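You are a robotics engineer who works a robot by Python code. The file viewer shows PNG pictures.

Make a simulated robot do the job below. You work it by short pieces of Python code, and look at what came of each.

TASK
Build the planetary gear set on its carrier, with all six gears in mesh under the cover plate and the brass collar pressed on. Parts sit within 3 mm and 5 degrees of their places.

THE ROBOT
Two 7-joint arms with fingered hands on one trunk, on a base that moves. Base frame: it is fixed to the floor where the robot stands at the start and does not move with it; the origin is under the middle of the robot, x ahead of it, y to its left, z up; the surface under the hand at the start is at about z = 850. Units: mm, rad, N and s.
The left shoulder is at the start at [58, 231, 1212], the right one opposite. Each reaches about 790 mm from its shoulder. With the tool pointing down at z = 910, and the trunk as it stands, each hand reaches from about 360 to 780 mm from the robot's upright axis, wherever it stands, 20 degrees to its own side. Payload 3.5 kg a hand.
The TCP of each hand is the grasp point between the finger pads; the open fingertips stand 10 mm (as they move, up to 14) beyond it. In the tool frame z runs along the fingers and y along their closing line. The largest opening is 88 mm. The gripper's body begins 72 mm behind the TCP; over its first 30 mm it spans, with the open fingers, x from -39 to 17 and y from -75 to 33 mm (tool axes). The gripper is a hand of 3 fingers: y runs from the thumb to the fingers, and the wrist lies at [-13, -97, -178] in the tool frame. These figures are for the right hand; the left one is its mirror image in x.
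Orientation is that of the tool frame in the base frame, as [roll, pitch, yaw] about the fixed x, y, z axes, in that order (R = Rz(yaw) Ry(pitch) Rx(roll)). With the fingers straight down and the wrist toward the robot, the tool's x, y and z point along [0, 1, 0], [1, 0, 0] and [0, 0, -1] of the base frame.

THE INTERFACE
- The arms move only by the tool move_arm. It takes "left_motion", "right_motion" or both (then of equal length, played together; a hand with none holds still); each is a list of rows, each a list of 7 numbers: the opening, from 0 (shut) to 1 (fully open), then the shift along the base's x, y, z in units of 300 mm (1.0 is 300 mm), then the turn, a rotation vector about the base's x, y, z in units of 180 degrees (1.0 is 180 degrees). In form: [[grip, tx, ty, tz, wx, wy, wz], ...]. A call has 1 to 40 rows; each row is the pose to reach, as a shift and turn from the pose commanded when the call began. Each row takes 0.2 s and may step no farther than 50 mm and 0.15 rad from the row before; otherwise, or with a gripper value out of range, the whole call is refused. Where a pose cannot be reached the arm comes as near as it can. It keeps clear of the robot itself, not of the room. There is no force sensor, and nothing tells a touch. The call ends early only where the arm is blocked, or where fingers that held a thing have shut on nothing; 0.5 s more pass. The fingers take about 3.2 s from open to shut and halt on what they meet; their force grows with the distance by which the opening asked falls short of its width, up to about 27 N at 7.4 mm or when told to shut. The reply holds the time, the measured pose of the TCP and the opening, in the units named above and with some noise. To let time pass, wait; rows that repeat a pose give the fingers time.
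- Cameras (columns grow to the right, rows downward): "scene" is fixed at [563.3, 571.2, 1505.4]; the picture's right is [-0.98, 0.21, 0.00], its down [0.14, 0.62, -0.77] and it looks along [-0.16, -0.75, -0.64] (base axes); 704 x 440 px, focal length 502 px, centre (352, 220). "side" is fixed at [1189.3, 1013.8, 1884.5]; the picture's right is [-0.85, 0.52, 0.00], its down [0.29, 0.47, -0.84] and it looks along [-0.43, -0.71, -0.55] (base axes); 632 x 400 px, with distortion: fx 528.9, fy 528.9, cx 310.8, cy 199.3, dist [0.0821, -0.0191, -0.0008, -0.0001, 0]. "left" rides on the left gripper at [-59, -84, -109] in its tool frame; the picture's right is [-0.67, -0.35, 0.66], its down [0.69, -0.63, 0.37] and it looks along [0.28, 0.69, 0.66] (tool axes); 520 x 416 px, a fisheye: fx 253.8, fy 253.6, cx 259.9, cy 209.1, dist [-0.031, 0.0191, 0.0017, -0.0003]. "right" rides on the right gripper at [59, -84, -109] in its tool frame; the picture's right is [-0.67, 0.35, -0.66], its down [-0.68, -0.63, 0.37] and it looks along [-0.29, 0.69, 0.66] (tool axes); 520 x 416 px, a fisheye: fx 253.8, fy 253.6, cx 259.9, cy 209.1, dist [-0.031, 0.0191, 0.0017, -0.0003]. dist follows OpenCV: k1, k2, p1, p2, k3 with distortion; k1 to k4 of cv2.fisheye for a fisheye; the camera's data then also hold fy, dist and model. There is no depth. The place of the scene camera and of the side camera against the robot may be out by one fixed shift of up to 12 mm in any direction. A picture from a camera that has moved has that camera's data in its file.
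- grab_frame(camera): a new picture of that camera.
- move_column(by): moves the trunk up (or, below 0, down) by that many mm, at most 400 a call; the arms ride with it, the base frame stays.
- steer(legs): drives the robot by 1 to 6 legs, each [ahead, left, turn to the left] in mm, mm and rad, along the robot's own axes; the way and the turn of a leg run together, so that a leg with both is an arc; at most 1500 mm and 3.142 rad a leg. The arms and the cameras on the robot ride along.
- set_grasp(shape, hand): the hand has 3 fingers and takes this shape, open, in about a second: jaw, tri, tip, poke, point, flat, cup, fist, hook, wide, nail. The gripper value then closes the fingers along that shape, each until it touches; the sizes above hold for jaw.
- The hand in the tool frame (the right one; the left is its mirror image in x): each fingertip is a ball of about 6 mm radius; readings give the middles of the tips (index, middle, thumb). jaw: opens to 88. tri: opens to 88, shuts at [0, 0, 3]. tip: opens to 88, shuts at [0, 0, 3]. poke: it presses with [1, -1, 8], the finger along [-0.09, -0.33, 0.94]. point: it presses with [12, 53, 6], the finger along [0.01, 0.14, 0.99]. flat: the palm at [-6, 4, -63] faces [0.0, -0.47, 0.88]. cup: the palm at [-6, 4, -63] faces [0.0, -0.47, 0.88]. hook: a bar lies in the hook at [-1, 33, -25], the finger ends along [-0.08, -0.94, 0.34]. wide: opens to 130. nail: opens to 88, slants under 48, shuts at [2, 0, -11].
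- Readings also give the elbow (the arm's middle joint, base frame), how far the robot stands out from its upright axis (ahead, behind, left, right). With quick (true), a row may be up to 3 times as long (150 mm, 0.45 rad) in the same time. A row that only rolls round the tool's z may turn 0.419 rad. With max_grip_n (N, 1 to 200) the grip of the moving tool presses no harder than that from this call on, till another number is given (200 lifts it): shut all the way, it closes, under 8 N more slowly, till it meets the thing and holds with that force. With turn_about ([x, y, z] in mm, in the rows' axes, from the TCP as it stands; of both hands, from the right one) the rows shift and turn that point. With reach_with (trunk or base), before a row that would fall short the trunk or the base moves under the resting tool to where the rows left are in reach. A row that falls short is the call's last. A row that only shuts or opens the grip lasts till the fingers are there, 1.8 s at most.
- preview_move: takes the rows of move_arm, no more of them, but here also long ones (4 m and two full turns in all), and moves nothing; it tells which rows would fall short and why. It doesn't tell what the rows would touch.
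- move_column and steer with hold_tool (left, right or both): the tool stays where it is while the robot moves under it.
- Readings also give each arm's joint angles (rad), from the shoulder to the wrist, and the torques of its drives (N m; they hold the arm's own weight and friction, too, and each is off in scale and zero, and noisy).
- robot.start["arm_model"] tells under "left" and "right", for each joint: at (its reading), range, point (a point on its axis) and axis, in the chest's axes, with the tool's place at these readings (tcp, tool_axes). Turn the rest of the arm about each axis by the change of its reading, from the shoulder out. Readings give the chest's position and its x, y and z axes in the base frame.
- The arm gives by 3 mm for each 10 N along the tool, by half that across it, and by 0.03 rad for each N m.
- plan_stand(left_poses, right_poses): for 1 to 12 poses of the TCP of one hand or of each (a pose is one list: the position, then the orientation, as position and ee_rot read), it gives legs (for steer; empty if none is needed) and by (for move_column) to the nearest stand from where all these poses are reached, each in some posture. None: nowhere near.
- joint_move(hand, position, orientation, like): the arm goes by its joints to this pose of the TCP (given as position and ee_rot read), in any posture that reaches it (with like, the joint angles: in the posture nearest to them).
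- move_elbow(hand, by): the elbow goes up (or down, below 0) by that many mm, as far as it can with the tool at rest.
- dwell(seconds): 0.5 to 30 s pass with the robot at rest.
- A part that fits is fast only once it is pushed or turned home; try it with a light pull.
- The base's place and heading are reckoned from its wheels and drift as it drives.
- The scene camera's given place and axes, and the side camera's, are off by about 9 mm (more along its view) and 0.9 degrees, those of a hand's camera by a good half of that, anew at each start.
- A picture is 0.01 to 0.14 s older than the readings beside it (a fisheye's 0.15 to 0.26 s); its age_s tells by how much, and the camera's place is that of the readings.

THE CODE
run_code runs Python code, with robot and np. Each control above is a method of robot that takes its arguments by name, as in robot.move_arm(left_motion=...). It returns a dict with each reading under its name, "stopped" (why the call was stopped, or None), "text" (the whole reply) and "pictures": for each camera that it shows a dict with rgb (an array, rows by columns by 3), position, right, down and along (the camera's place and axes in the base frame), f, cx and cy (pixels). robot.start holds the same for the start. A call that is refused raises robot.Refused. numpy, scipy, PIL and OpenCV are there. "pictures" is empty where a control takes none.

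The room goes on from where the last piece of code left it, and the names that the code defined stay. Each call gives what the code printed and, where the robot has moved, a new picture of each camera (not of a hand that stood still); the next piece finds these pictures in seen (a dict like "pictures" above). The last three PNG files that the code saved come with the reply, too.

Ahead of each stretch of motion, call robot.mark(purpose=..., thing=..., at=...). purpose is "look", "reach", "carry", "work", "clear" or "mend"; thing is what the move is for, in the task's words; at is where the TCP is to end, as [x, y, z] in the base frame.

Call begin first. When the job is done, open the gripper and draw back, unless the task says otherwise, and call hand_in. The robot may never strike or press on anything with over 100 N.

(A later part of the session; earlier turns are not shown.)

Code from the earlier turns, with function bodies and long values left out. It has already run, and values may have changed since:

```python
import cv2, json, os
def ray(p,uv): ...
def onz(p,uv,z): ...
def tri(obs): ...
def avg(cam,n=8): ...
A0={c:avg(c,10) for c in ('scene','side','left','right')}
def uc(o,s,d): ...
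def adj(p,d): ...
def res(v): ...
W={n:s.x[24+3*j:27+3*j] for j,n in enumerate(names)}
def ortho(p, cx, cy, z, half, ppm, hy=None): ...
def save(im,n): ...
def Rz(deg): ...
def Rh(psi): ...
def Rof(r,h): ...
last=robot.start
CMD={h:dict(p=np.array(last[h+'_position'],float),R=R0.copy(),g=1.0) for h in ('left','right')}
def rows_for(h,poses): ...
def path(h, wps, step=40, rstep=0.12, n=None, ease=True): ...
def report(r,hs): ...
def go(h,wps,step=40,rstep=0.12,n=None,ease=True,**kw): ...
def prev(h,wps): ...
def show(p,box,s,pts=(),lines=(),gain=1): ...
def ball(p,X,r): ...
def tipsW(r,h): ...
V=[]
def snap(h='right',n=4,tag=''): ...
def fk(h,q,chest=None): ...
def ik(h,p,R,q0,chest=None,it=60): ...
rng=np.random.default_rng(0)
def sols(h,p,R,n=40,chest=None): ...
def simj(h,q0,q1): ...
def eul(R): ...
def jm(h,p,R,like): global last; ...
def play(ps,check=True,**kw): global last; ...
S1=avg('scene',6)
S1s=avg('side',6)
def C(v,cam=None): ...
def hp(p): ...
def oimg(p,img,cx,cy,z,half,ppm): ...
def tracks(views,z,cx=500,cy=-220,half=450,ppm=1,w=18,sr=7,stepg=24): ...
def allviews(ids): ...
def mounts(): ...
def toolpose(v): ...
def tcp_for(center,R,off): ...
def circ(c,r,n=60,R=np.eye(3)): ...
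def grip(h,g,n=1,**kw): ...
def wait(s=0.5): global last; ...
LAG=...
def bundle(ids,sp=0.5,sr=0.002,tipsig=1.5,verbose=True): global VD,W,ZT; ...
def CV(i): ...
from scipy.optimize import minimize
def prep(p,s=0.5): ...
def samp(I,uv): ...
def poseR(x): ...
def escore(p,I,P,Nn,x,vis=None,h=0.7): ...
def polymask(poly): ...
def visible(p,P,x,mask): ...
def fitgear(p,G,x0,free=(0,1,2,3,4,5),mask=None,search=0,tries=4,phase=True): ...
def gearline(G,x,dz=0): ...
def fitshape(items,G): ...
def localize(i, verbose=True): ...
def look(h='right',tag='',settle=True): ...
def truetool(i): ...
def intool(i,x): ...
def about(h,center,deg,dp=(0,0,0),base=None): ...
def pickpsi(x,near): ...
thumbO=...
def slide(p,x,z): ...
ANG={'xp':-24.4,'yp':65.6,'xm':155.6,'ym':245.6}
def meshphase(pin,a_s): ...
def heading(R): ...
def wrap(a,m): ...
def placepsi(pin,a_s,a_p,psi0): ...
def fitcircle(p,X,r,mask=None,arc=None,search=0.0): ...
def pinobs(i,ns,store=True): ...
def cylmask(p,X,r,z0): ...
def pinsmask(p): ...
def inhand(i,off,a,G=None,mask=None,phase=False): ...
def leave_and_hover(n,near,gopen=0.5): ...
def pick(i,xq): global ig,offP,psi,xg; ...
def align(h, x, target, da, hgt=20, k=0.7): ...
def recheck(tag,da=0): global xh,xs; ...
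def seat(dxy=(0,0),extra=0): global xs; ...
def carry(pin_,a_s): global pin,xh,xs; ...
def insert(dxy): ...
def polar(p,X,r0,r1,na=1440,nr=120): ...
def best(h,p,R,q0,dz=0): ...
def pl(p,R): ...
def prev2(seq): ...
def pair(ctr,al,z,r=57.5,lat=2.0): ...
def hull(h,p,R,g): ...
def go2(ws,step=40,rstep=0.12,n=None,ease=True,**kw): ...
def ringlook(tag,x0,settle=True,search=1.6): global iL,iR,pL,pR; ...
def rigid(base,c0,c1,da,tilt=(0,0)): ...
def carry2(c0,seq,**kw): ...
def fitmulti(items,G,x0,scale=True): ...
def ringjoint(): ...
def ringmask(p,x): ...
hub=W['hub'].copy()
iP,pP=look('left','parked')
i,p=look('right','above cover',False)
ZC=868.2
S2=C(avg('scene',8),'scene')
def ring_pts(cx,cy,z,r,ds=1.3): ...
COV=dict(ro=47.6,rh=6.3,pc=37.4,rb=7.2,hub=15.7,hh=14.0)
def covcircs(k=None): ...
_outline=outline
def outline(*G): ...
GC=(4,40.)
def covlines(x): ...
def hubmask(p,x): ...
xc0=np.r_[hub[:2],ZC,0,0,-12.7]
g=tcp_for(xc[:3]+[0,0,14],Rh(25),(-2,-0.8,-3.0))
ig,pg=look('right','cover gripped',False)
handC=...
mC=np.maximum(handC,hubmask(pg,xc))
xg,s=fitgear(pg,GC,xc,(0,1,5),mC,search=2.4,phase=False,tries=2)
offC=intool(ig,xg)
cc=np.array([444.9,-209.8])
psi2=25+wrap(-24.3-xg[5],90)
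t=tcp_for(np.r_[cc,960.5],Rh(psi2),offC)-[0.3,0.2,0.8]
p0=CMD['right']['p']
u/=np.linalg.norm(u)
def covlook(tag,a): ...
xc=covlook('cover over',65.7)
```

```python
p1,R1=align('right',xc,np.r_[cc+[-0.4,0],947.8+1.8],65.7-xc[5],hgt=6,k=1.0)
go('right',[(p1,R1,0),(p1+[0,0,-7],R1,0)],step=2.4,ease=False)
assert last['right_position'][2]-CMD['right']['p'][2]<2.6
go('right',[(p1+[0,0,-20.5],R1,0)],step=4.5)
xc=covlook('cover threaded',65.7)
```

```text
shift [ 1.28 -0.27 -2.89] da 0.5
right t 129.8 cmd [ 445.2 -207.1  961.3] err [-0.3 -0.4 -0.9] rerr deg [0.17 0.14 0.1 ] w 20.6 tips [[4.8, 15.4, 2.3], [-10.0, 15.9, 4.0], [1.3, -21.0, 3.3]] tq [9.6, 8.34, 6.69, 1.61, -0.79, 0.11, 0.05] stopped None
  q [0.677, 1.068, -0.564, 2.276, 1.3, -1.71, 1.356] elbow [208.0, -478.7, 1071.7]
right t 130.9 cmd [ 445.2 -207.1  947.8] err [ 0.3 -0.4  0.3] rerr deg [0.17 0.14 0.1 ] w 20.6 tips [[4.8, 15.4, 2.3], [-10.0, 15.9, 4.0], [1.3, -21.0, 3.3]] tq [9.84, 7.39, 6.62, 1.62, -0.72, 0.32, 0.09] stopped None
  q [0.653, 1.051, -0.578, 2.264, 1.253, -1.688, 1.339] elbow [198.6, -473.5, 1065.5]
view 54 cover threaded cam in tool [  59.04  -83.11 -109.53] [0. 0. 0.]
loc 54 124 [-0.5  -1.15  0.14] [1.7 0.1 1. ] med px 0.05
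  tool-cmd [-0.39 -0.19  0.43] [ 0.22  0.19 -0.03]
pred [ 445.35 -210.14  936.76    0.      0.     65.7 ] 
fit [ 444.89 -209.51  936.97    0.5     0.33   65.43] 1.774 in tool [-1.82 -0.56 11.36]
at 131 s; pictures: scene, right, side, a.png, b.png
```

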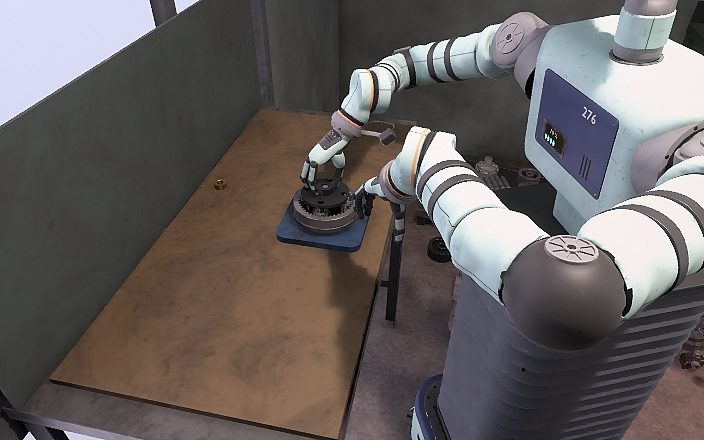

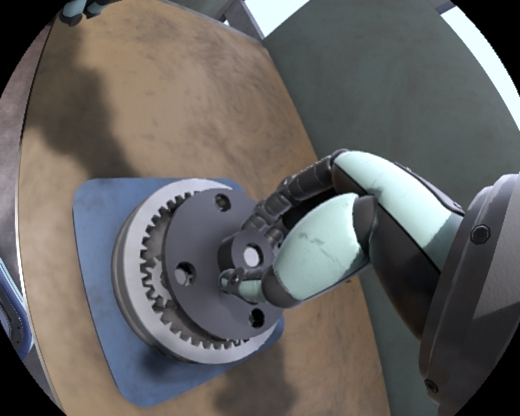

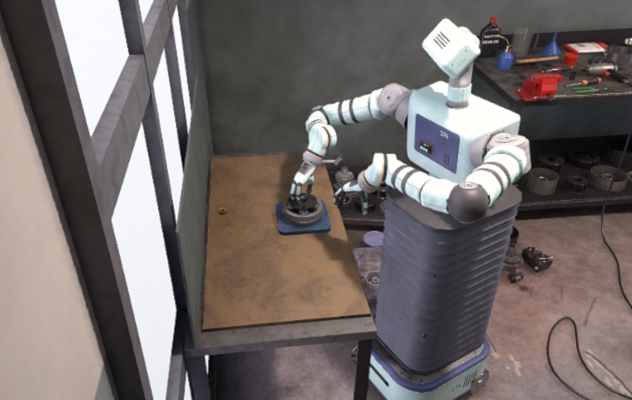

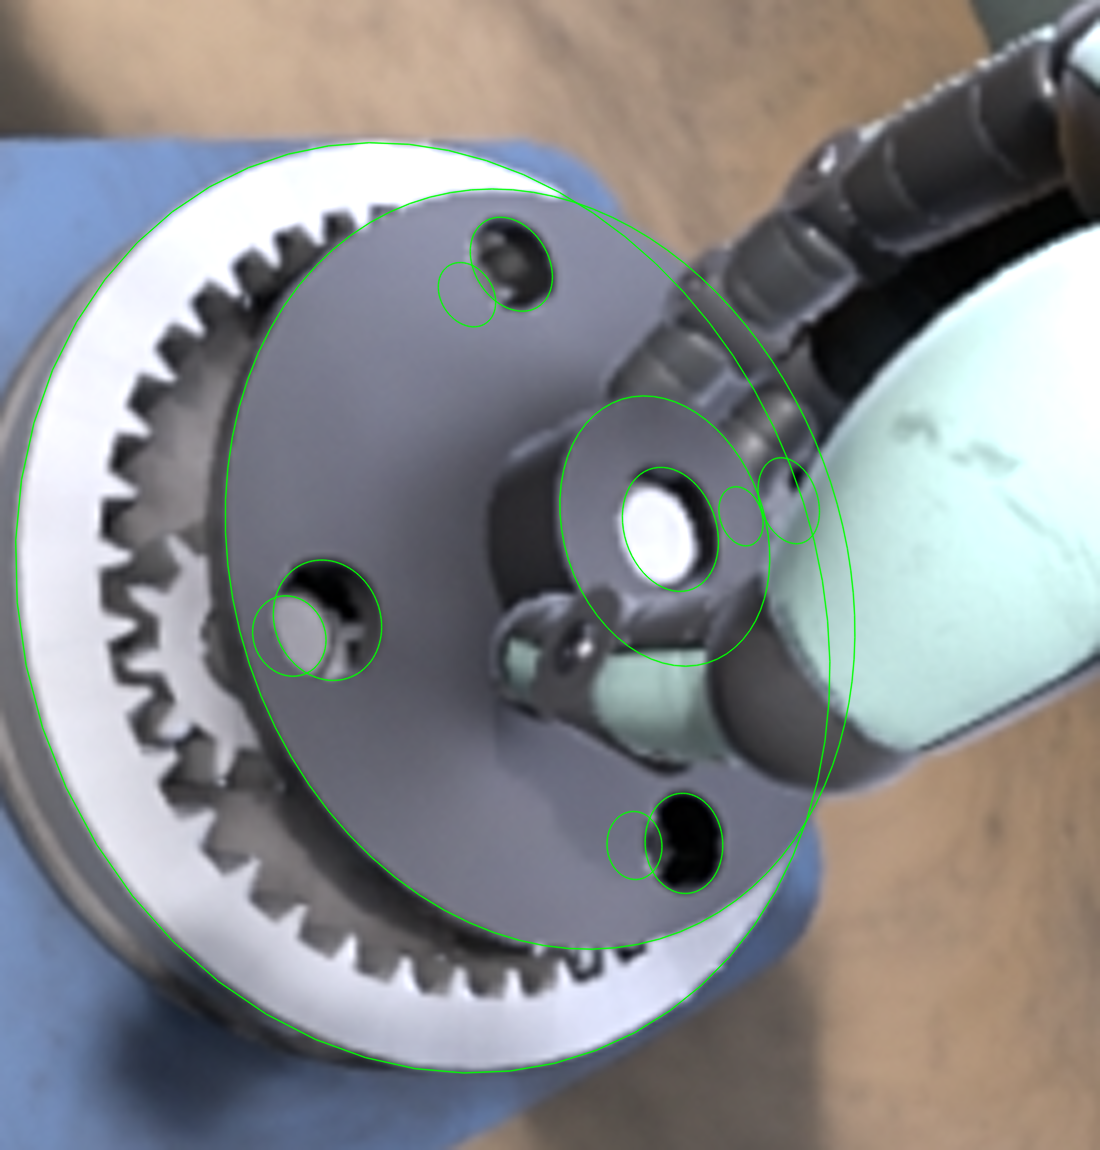

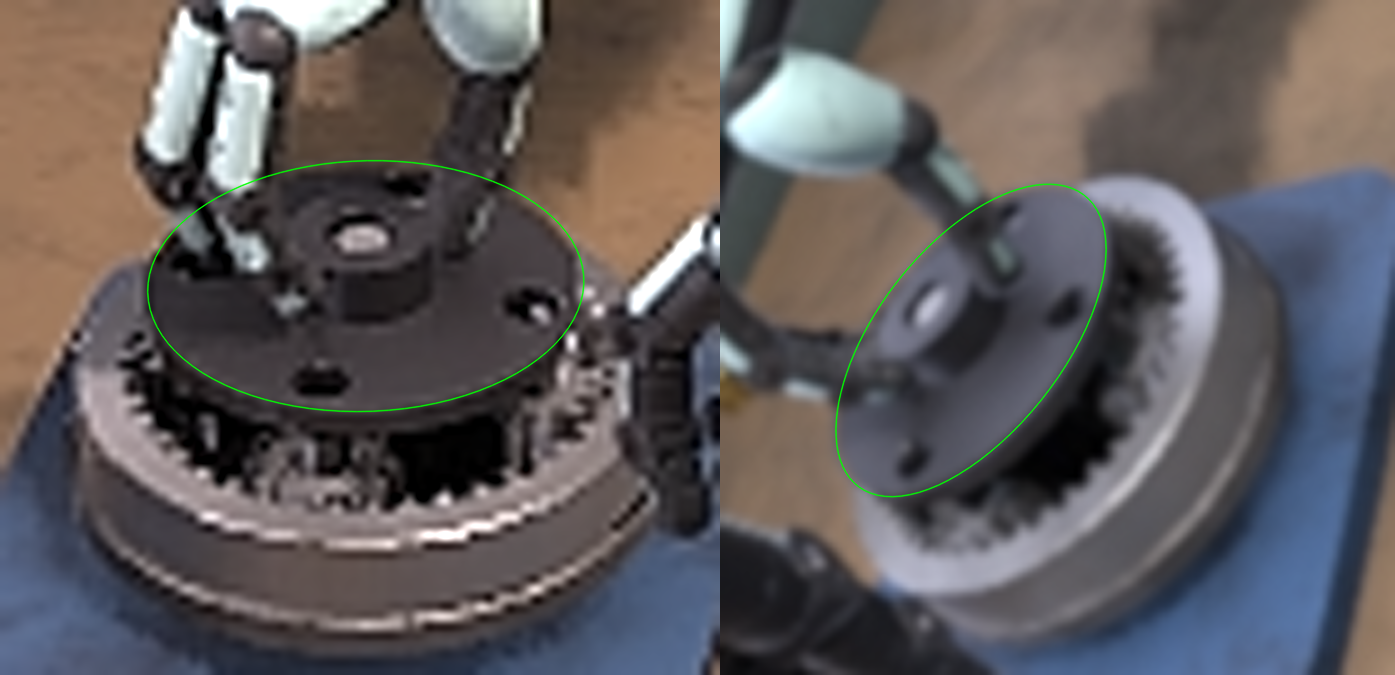

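```python
p1,R1=align('right',xc,np.r_[cc+[0,0.1],928.5],65.7-xc[5],hgt=6,k=0.8)
go('right',[(p1,R1,0),(p1+[0,0,-13.2],R1,0)],step=3)
xc=covlook('cover down',65.7)
```

```text
shift [ 0.04 -0.23 -2.47] da 0.3
right t 133.1 cmd [ 445.2 -207.2  932.1] err [-1.4  0.7  1.8] rerr deg [0.16 0.19 0.17] w 22.0 tips [[5.1, 15.7, 3.3], [-8.6, 16.4, 3.8], [-0.3, -20.2, 2.3]] tq [7.98, 7.84, 5.43, 2.04, -0.11, 0.22, 0.0] stopped None
  q [0.621, 1.037, -0.595, 2.257, 1.192, -1.658, 1.314] elbow [195.7, -474.3, 1056.3]
view 55 cover down cam in tool [  57.76  -82.8  -109.88] [0. 0. 0.]
loc 55 119 [-0.43 -0.7  -1.15] [ 0.1 -0.5 -0.2] med px 0.05
  tool-cmd [-1.31 -0.06  1.35] [0.11 0.23 0.07]
pred [ 444.45 -210.23  922.02    0.      0.     65.7 ] 
fit [ 444.15 -209.8   923.11   -0.05   -0.3    65.89] 1.594 in tool [-2.1  -0.45 10.48]
at 134 s; pictures: scene, right, side, a.png, b.png
```

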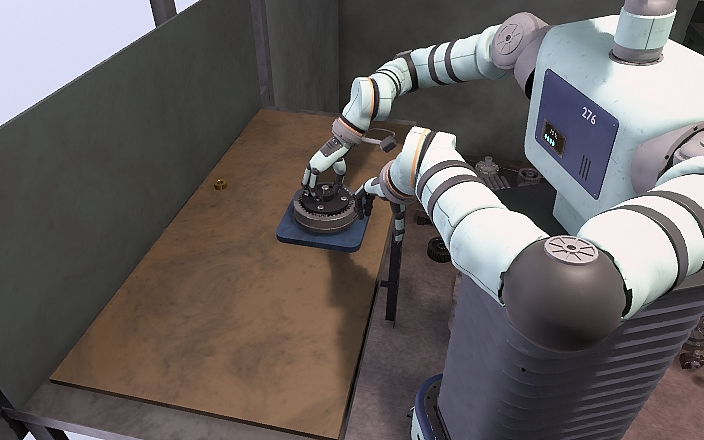

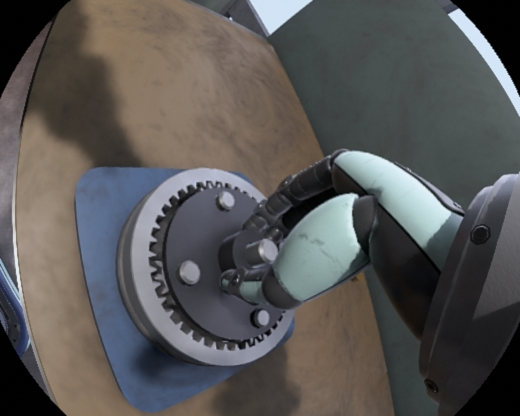

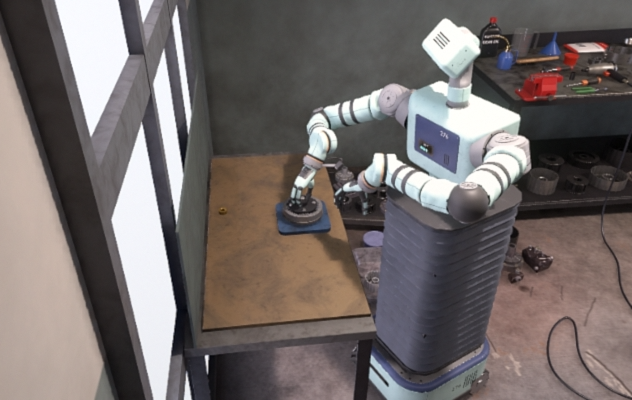

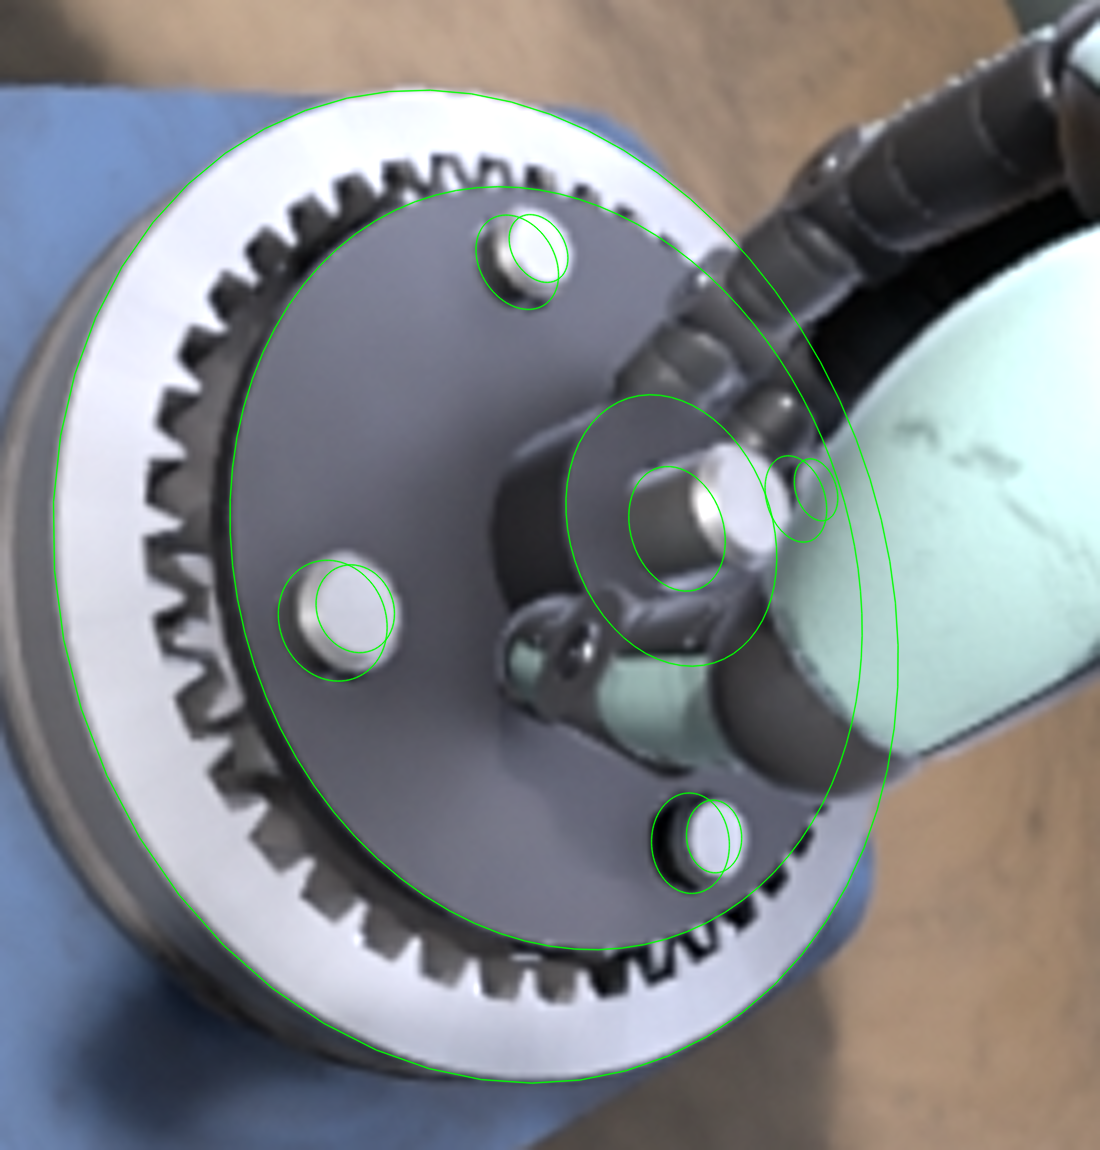

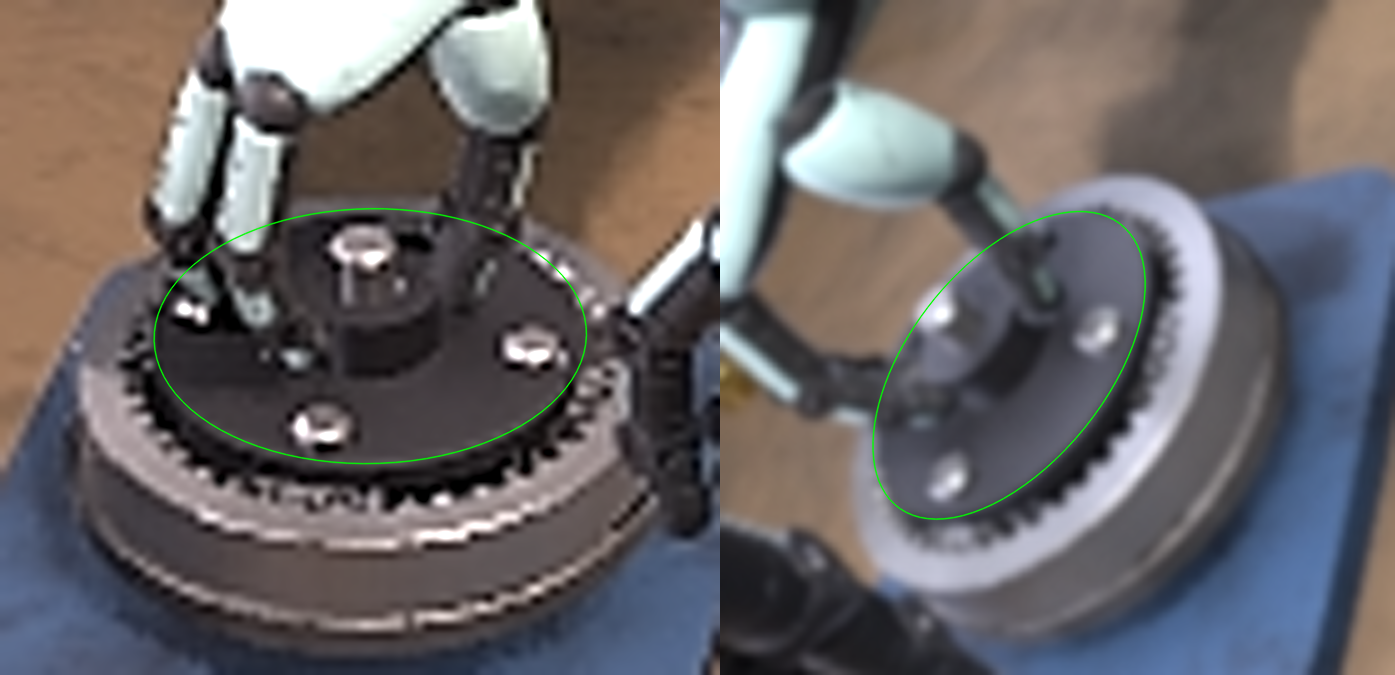

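```python
col=W['col'].copy()
def grid(im,cx,cy,half,ppm,st=20):
    im=np.ascontiguousarray(np.clip(im,0,255).astype(np.uint8))
    for x in range(int((cx-half)//st+1)*st,int(cx+half),st):
        v=int((cx+half-x)*ppm); cv2.line(im,(0,v),(12,v),(255,255,0)); cv2.putText(im,str(x),(14,v+4),0,.4,(255,255,0))
    for y in range(int((cy-half)//st+1)*st,int(cy+half),st):
        u=int((cy+half-y)*ppm); cv2.line(im,(u,0),(u,12),(255,255,0)); cv2.putText(im,str(y),(u-16,24),0,.4,(255,255,0))
    return im
save(np.hstack([grid(ortho(q,670,-385,ZT,70,3.2)*1.5,670,-385,70,3.2) for q in (CV(27),CV(5),C(A0['scene'],'scene'))]),'a.png')
save(np.hstack([show(A0['side'],(165,40,245,360),4,gain=1.3),np.vstack([show(A0['scene'],(0,350,110,430),8,gain=1.3),show(V[1],(145,120,310,240),16/3,gain=1.3)])]),'b.png')
save(np.hstack([show(V[27],(20,5,90,70),10,gain=1.5),show(V[5],(200,0,270,65),10,gain=1.5)]),'c.png')
for ps_ in (0,10,20,30,40,50):
    print(ps_,[best('right',[655,-378,873],Rh(ps_),last['right_joint angles'],dz)[:2] for dz in (0,-120)])
```

```text
0 [(array([ 0.89,  0.82, -0.54,  1.02,  1.21, -1.1 ,  0.5 ]), np.float64(0.0)), (array([ 1.02,  0.95, -0.51,  1.17,  1.38, -1.4 ,  0.65]), np.float64(0.1))]
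10 [(array([ 0.92,  0.83, -0.55,  0.95,  1.38, -1.07,  0.2 ]), np.float64(0.1)), (array([ 1.04,  0.95, -0.5 ,  1.1 ,  1.51, -1.36,  0.39]), np.float64(0.0))]
20 [(array([ 0.95,  0.82, -0.55,  0.84,  1.57, -1.09, -0.11]), np.float64(0.0)), (array([ 1.06,  0.94, -0.5 ,  1.01,  1.65, -1.37,  0.13]), np.float64(0.1))]
30 [(array([ 1.01,  0.79, -0.55,  0.69,  1.74, -1.16, -0.41]), np.float64(0.0)), (array([ 1.11,  0.92, -0.51,  0.89,  1.79, -1.42, -0.12]), np.float64(0.0))]
40 [(array([ 1.12,  0.72, -0.53,  0.42,  1.89, -1.27, -0.72]), np.float64(0.1)), (array([ 1.18,  0.88, -0.51,  0.72,  1.92, -1.5 , -0.36]), np.float64(0.0))]
50 [(array([ 1.08,  0.75, -0.52,  0.53,  1.96, -1.4 , -0.78]), np.float64(17.5)), (array([ 1.3 ,  0.81, -0.53,  0.45,  2.03, -1.63, -0.63]), np.float64(0.1))]
at 134 s; pictures: a.png, b.png, c.png
```

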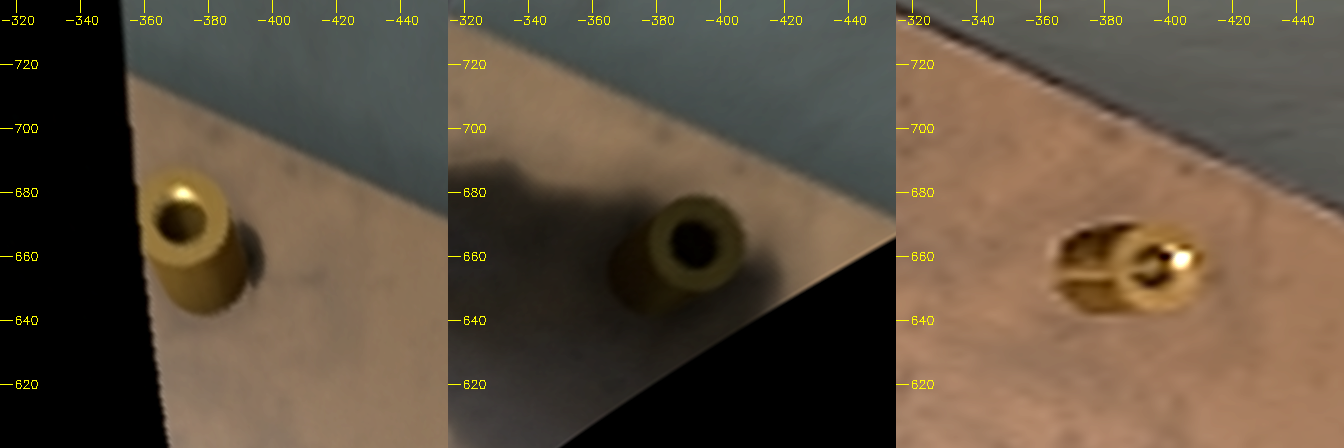

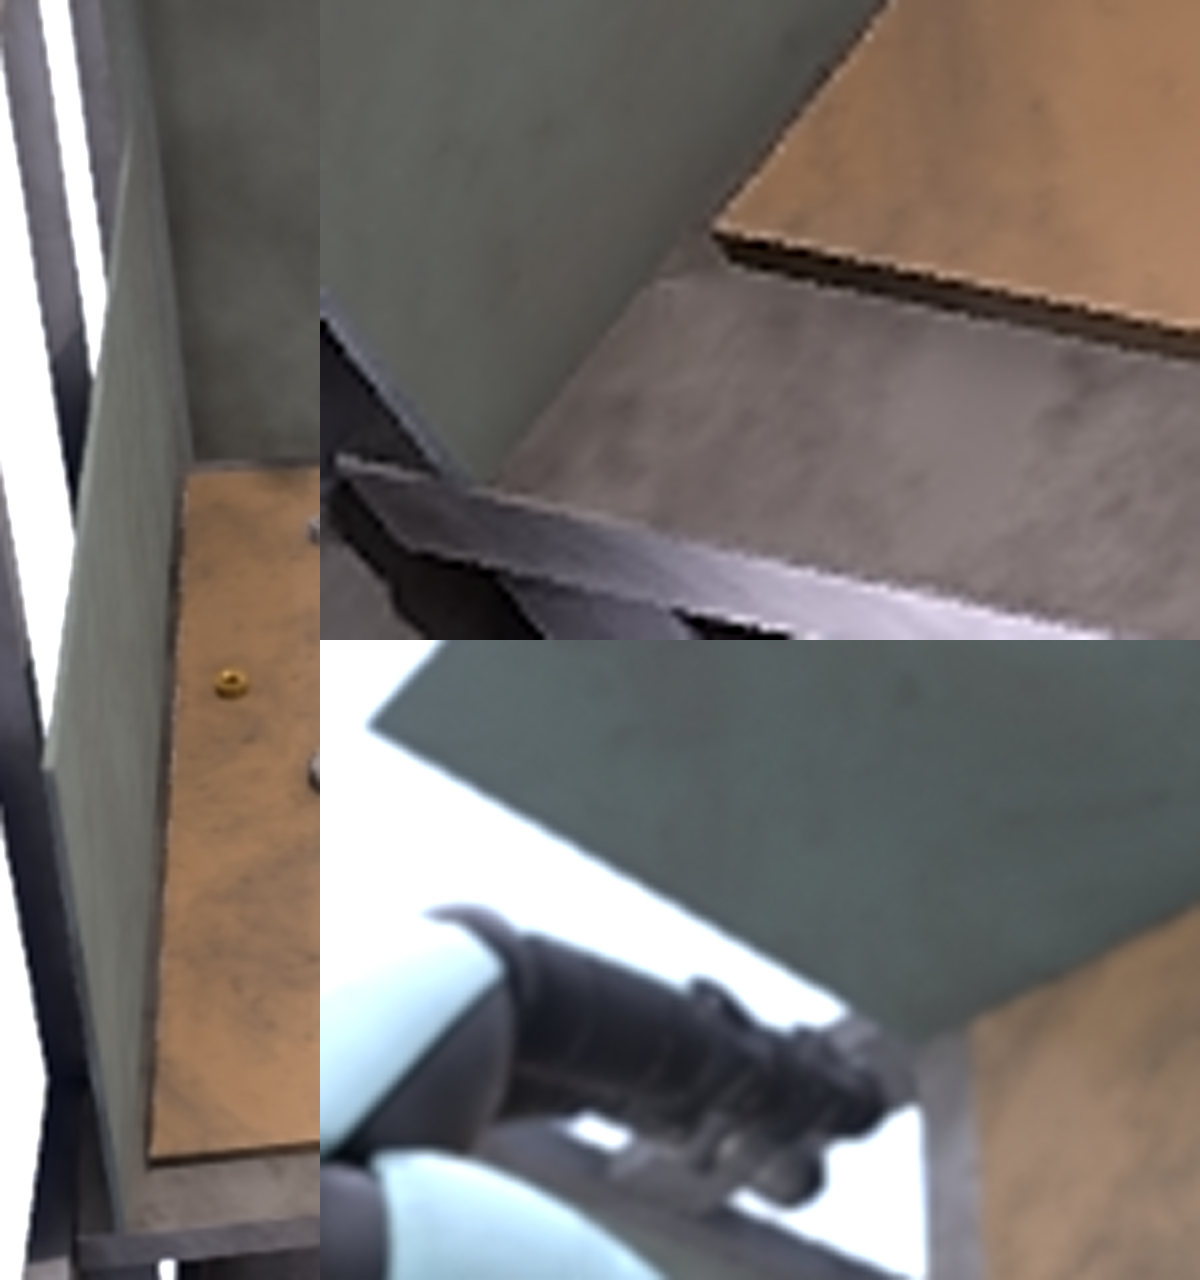

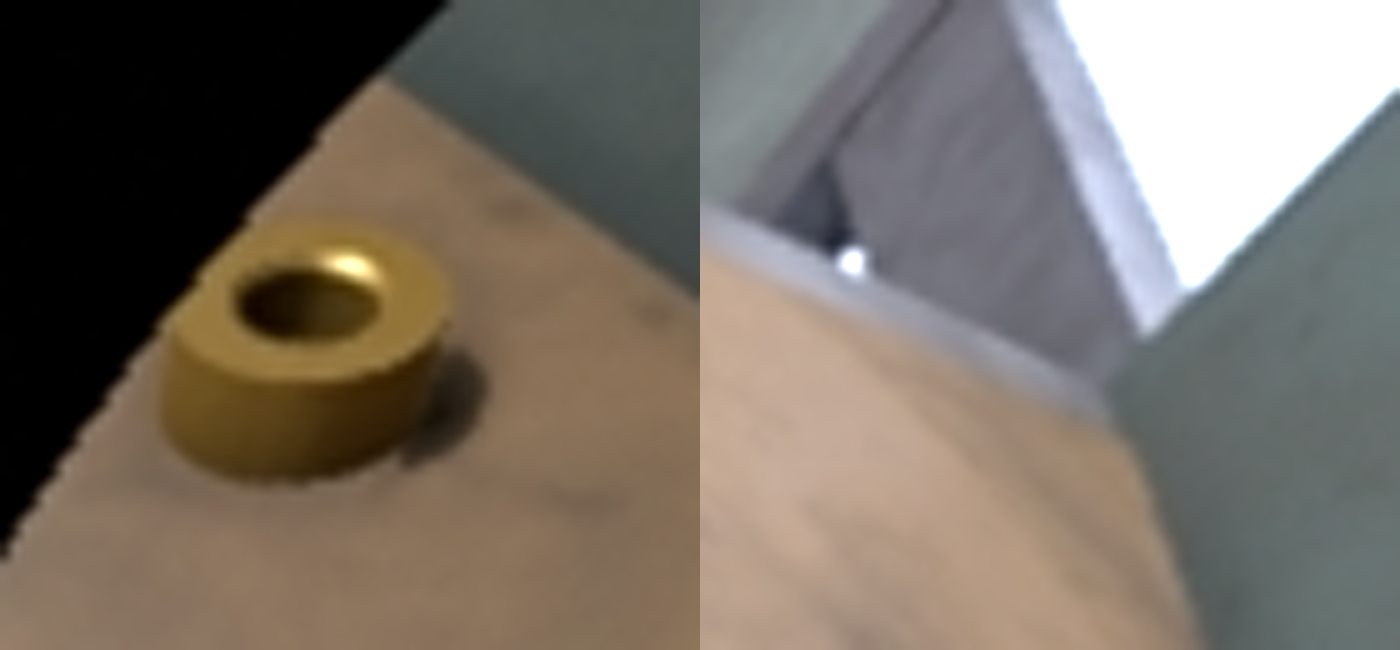

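```python
nw=Rz(-24.3)[:,0]; sc=C(A0['scene'],'scene'); sd=C(A0['side'],'side')
for nme,X in (('wall base',onz(sc,(20.4,410.4),850)[0]),('wall base2',onz(sc,(45,379),850)[0]),('board corner',onz(sc,(48.6,378.3),862.2)[0]),('board edge',np.array([700,-391,862])),('wall top',tri([(sd,(178.4,231.6)),(CV(1),(153.6,135.3))])[0])):
    print(nme,X.round(1),'from collar',round((X-col)@nw,1))
def ruler(q,P,box,s):
    d=(P-q['position'])*[1,1,0]; d/=np.linalg.norm(d); l=Rz(90)@d; print('lateral dir',np.degrees(np.arctan2(l[1],l[0])))
    return show(q,box,s,[P],[np.array([P+l*k+[0,0,-10],P+l*k+[0,0,220]]) for k in (0,40,60)],1.3)
P5=truetool(5)[0]; Pn=truetool(55)[0]; S3=C(avg('side',6),'side')
save(np.hstack([ruler(C(S1,'scene'),P5,(185,80,285,230),5),ruler(C(S1s,'side'),P5,(222,135,282,235),7.5),ruler(S3,Pn,(275,115,335,215),7.5)]),'a.png')
```

```text
wall base [942.9 110.3 850. ] from collar 61.2
wall base2 [921.5  62.7 850. ] from collar 61.3
board corner [910.3  72.2 862.2] from collar 47.1
board edge [ 700 -391  862] from collar 46.1
wall top [ 942.8  107.8 1206.7] from collar 62.1
lateral dir 4.089631454621832
lateral dir -24.19400088951338
lateral dir -31.12887725653102
at 134 s; pictures: a.png
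```

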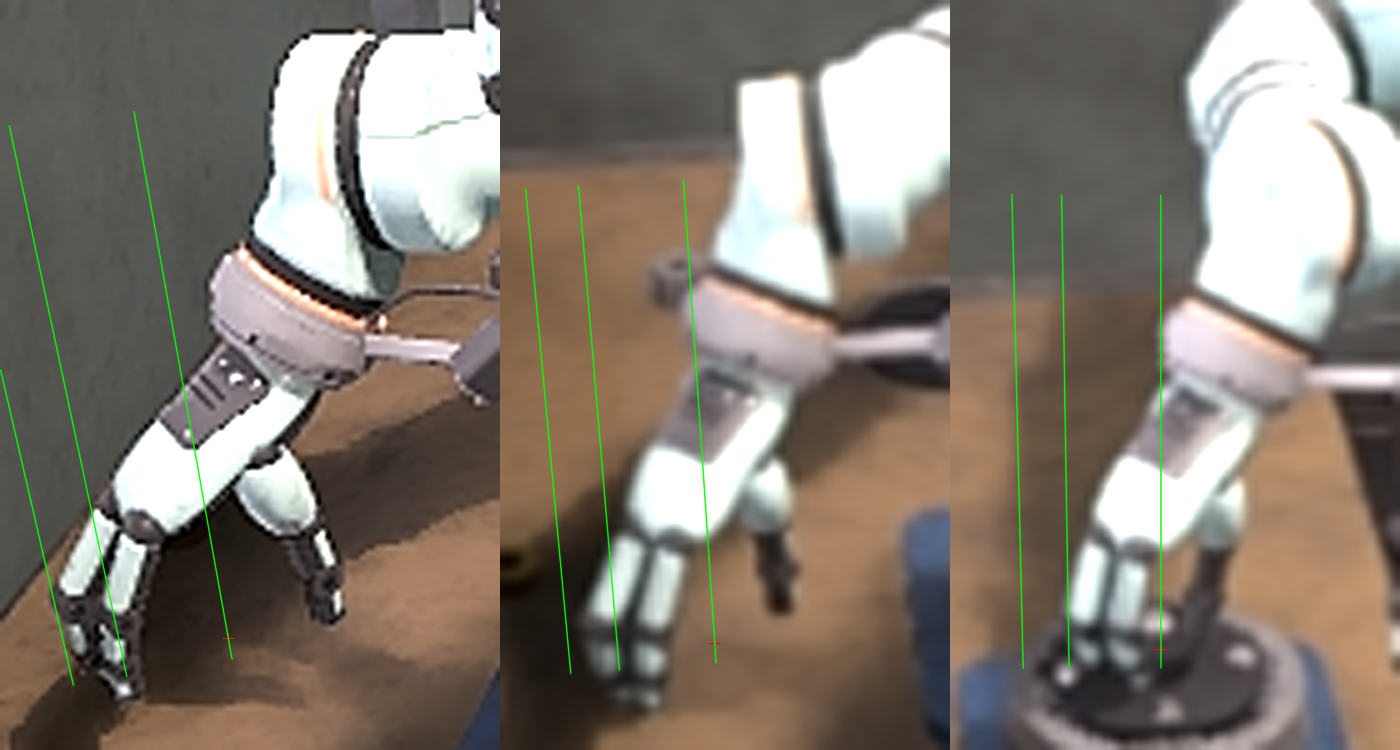

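```python
p0=CMD['right']['p'].copy()
robot.mark(purpose='clear',thing='cover plate',at=list(p0+[0,0,42]))
grip('right',0.48)
go('right',[(p0+[0,0,42],None,0.48)],step=14)
LAG[len(V)]=np.array([0,0,1.]); iCov,pCov=look('right','cover free',False)
g=tcp_for([col[0],col[1],872.8],Rh(26),(-2.2,-0.8,0))
robot.mark(purpose='reach',thing='brass collar',at=list(g))
go('right',[((550,-290,968),20,.48),(g+[-3,1,32],26,.48)],step=36)
i,p=look('right','above collar')
ZK=ZT+12.2
for r_ in (14,7.5): print(fitcircle(p,np.r_[col[:2],ZK],r_,thumbO,search=2))
save(np.hstack([show(p,(180,230,260,310),8,[],[circ(np.r_[col[:2],ZK],14),circ(np.r_[col[:2],ZT],14)],1.5),ortho(p,col[0],col[1],ZK,20,16)*1.5]),'a.png')
xcf,s=fitgear(pCov,GC,xc,mask=np.maximum(thumbO,hubmask(pCov,xc)),phase=False); print('cover',xcf,s)
save(show(pCov,(100,180,290,370),5.5,[],covlines(xcf)+[circ(W['c'],5.5)],1.3),'b.png')
```

```text
right t 135.0 cmd [ 445.2 -207.2  932.1] err [-1.3 -0.7 -0.2] rerr deg [0.16 0.19 0.17] w 43.8 tips [[4.8, 27.0, 3.1], [-9.0, 27.7, 3.1], [-0.2, -29.2, 2.1]] tq [8.05, 7.66, 5.21, 1.8, -0.35, 0.23, 0.04] stopped None
  q [0.621, 1.035, -0.597, 2.253, 1.189, -1.656, 1.311] elbow [195.7, -471.4, 1058.3]
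right t 136.2 cmd [ 445.2 -207.2  974.1] err [ 0.  -0.4 -0.4] rerr deg [0.01 0.09 0.17] w 43.4 tips [[4.8, 27.0, 3.1], [-9.0, 27.7, 3.1], [0.9, -28.0, 1.8]] tq [7.93, 7.82, 5.41, 0.82, -0.25, 0.27, 0.01] stopped None
  q [0.717, 1.089, -0.565, 2.286, 1.346, -1.735, 1.372] elbow [208.9, -474.3, 1083.4]
view 56 cover free cam in tool [  59.35  -82.15 -109.39] [0. 0. 0.]
loc 56 84 [-1.23 -1.16 -3.91] [ 0.4 -0.4 -2.1] med px 0.05
  tool-cmd [-0.57  0.23 -4.32] [0.08 0.07 0.12]
right t 138.6 cmd [ 651.7 -375.3  904.8] err [-0.2  0.4 -0.2] rerr deg [0.35 0.21 0.25] w 43.4 tips [[4.8, 27.0, 3.1], [-9.0, 27.7, 3.1], [0.9, -28.0, 1.8]] tq [12.8, 10.02, 3.85, 2.85, 0.1, 0.48, 0.06] stopped None
  q [0.948, 0.819, -0.403, 0.908, 1.59, -1.271, -0.145] elbow [278.2, -410.7, 1077.6]
view 57 above collar cam in tool [  58.34  -83.42 -109.07] [0. 0. 0.]
loc 57 78 [-1.07 -0.4   0.24] [2.2 0.8 0.2] med px 0.06
  tool-cmd [-1.8   1.15 -0.35] [0.12 0.11 0.17]
(array([ 654.971, -378.74 ,  874.366]), np.float64(13.984558704930107), np.float64(1.2078101634979248))
(array([ 654.094, -378.448,  874.366]), np.float64(7.0506228763783), np.float64(1.755171775817871))
cover [ 443.89  -209.433  925.093   -0.169   -1.039   66.012] 1.62
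at 139 s; pictures: scene, right, side, a.png, b.png
```

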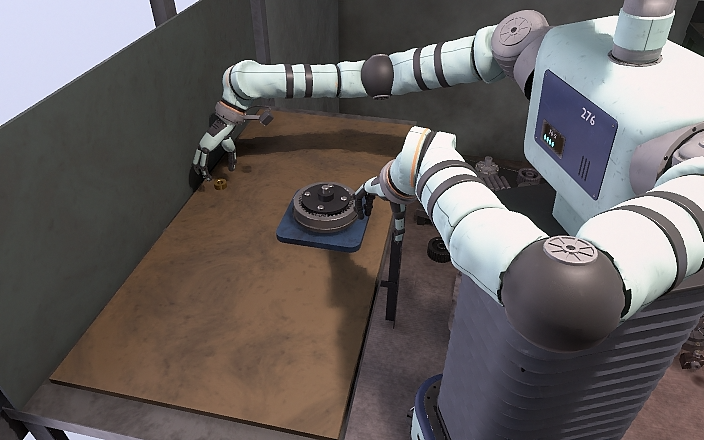

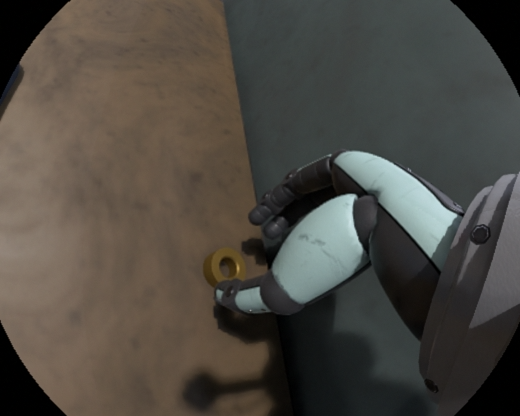

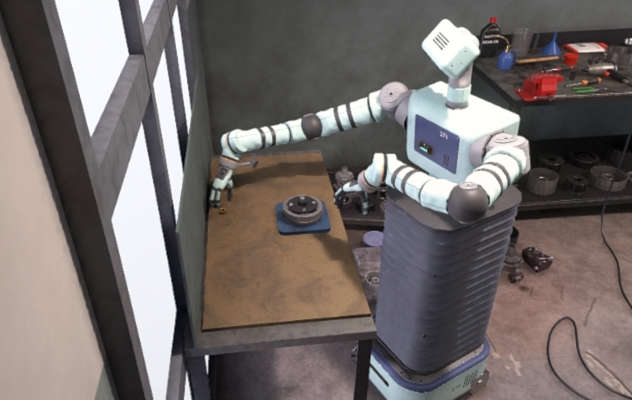

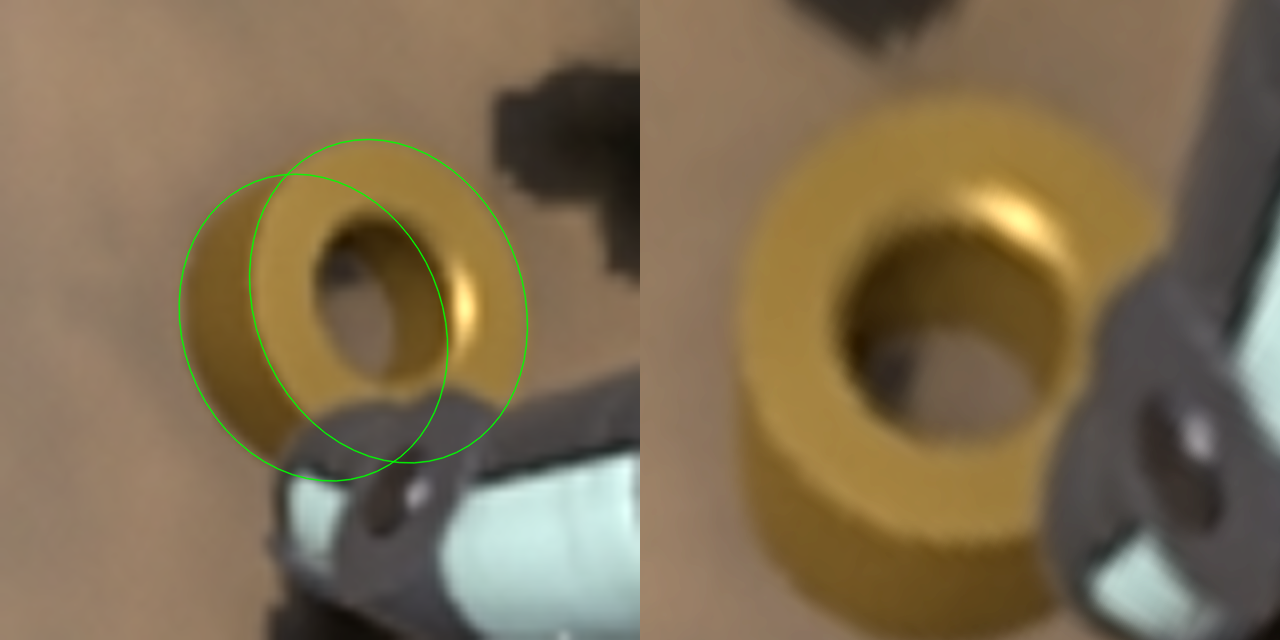

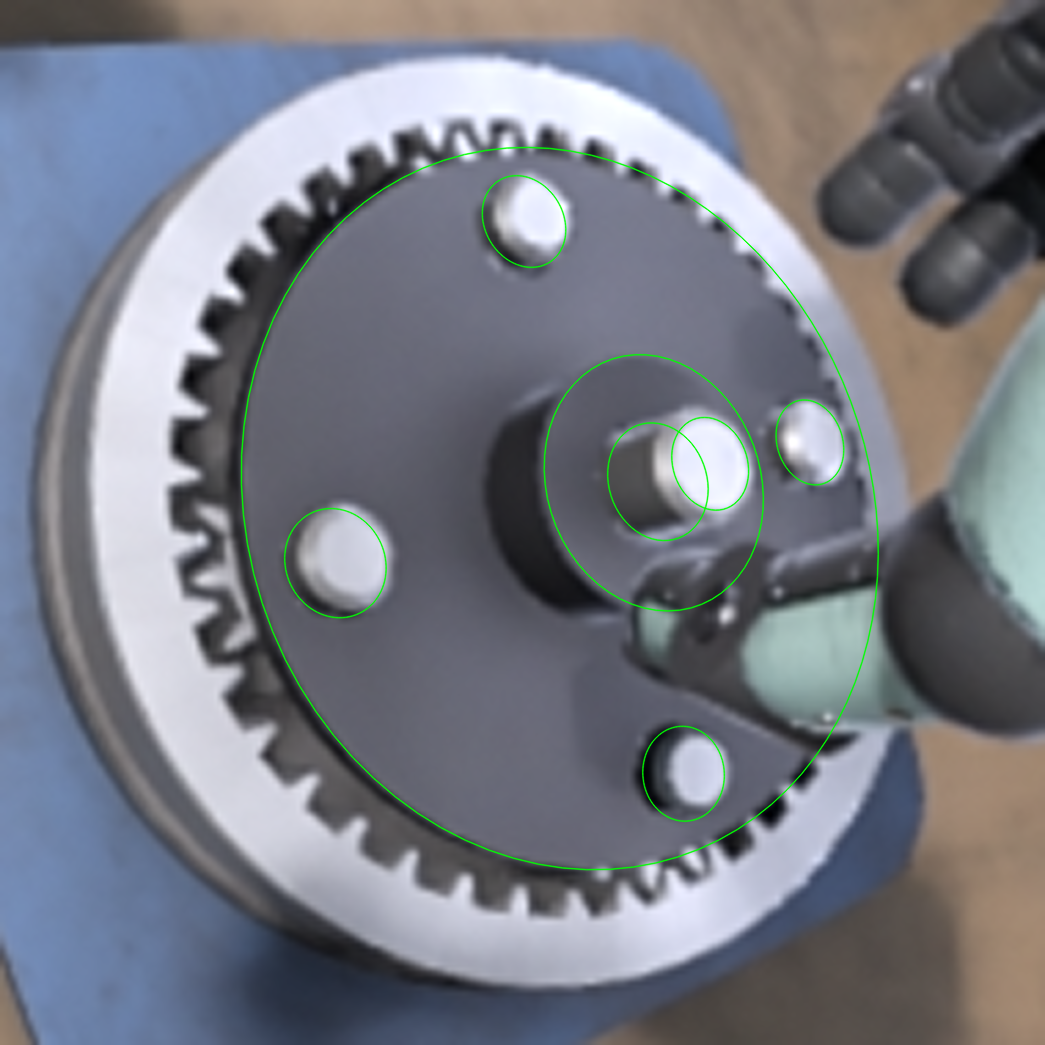

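```python
qL=dict(pP); qL['rgb']=avg('left',10)['rgb']; qS=C(avg('scene',10),'scene'); qL0=qL; qS0=qS
def fitcircs(items,circs,x0,free=(0,1,2,3,4),tries=3):
    L=[ring_pts(*q) for q in circs]; P=np.vstack([l[0] for l in L]); Nn=np.vstack([l[1] for l in L]); free=list(free); r=max(q[3] for q in circs)
    Is=[prep(p) for p,m in items]; vs=[visible(p,P,x0,m) for p,m in items]; B=np.diag([1,1,1,57/r,57/r,1])[:,free]
    f=lambda u:-sum(escore(p,I,P,Nn,x0+B@u,v) for (p,m),I,v in zip(items,Is,vs)); res=[]
    for t in range(tries):
        u0=rng.normal(0,.3,len(free))*(t>0); s=minimize(f,u0,method='Nelder-Mead',options=dict(initial_simplex=np.vstack([u0,u0+.4*np.eye(len(free))]),xatol=.005,fatol=1e-6)); res.append((s.fun,s.x))
    fun,u=min(res,key=lambda a:a[0]); return x0+B@u,round(-fun,3)
print('cover',fitcircs([(pCov,thumbO),(qL,None)],[(0,0,0,47.7,2)],np.r_[444.5,-209.7,923,0,0,0]))
print('ring',fitcircs([(pCov,thumbO),(qL,None)],[(0,0,0,64.7,2)],np.r_[444.5,-209.7,916.1,0,0,0]))
x0=np.r_[444.6,-209.7,922.3,0,0,65.8]; L=covlines(x0)[:1]+covlines(x0)[5:6]+[circ([444.5,-209.65,916.1],64.7),circ(W['c'],5.5)]
save(np.vstack([np.hstack([show(qL,(220,105,305,200),7,[],l,1.4),show(qS,(288,175,360,232),665/57,[],l,1.5)]) for l in ([],L)]),'a.png')
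save(np.hstack([show(pCov,(130,195,270,345),5,[],L,1.3),show(CV(55),(155,180,295,330),5,[],L,1.3)]),'b.png')
```

```text
cover (array([ 444.584, -209.861,  922.485,   -0.498,   -0.924,    0.   ]), np.float64(3.137))
ring (array([ 444.961, -209.718,  915.228,   -0.269,   -0.42 ,    0.   ]), np.float64(3.539))
at 139 s; pictures: a.png, b.png
```

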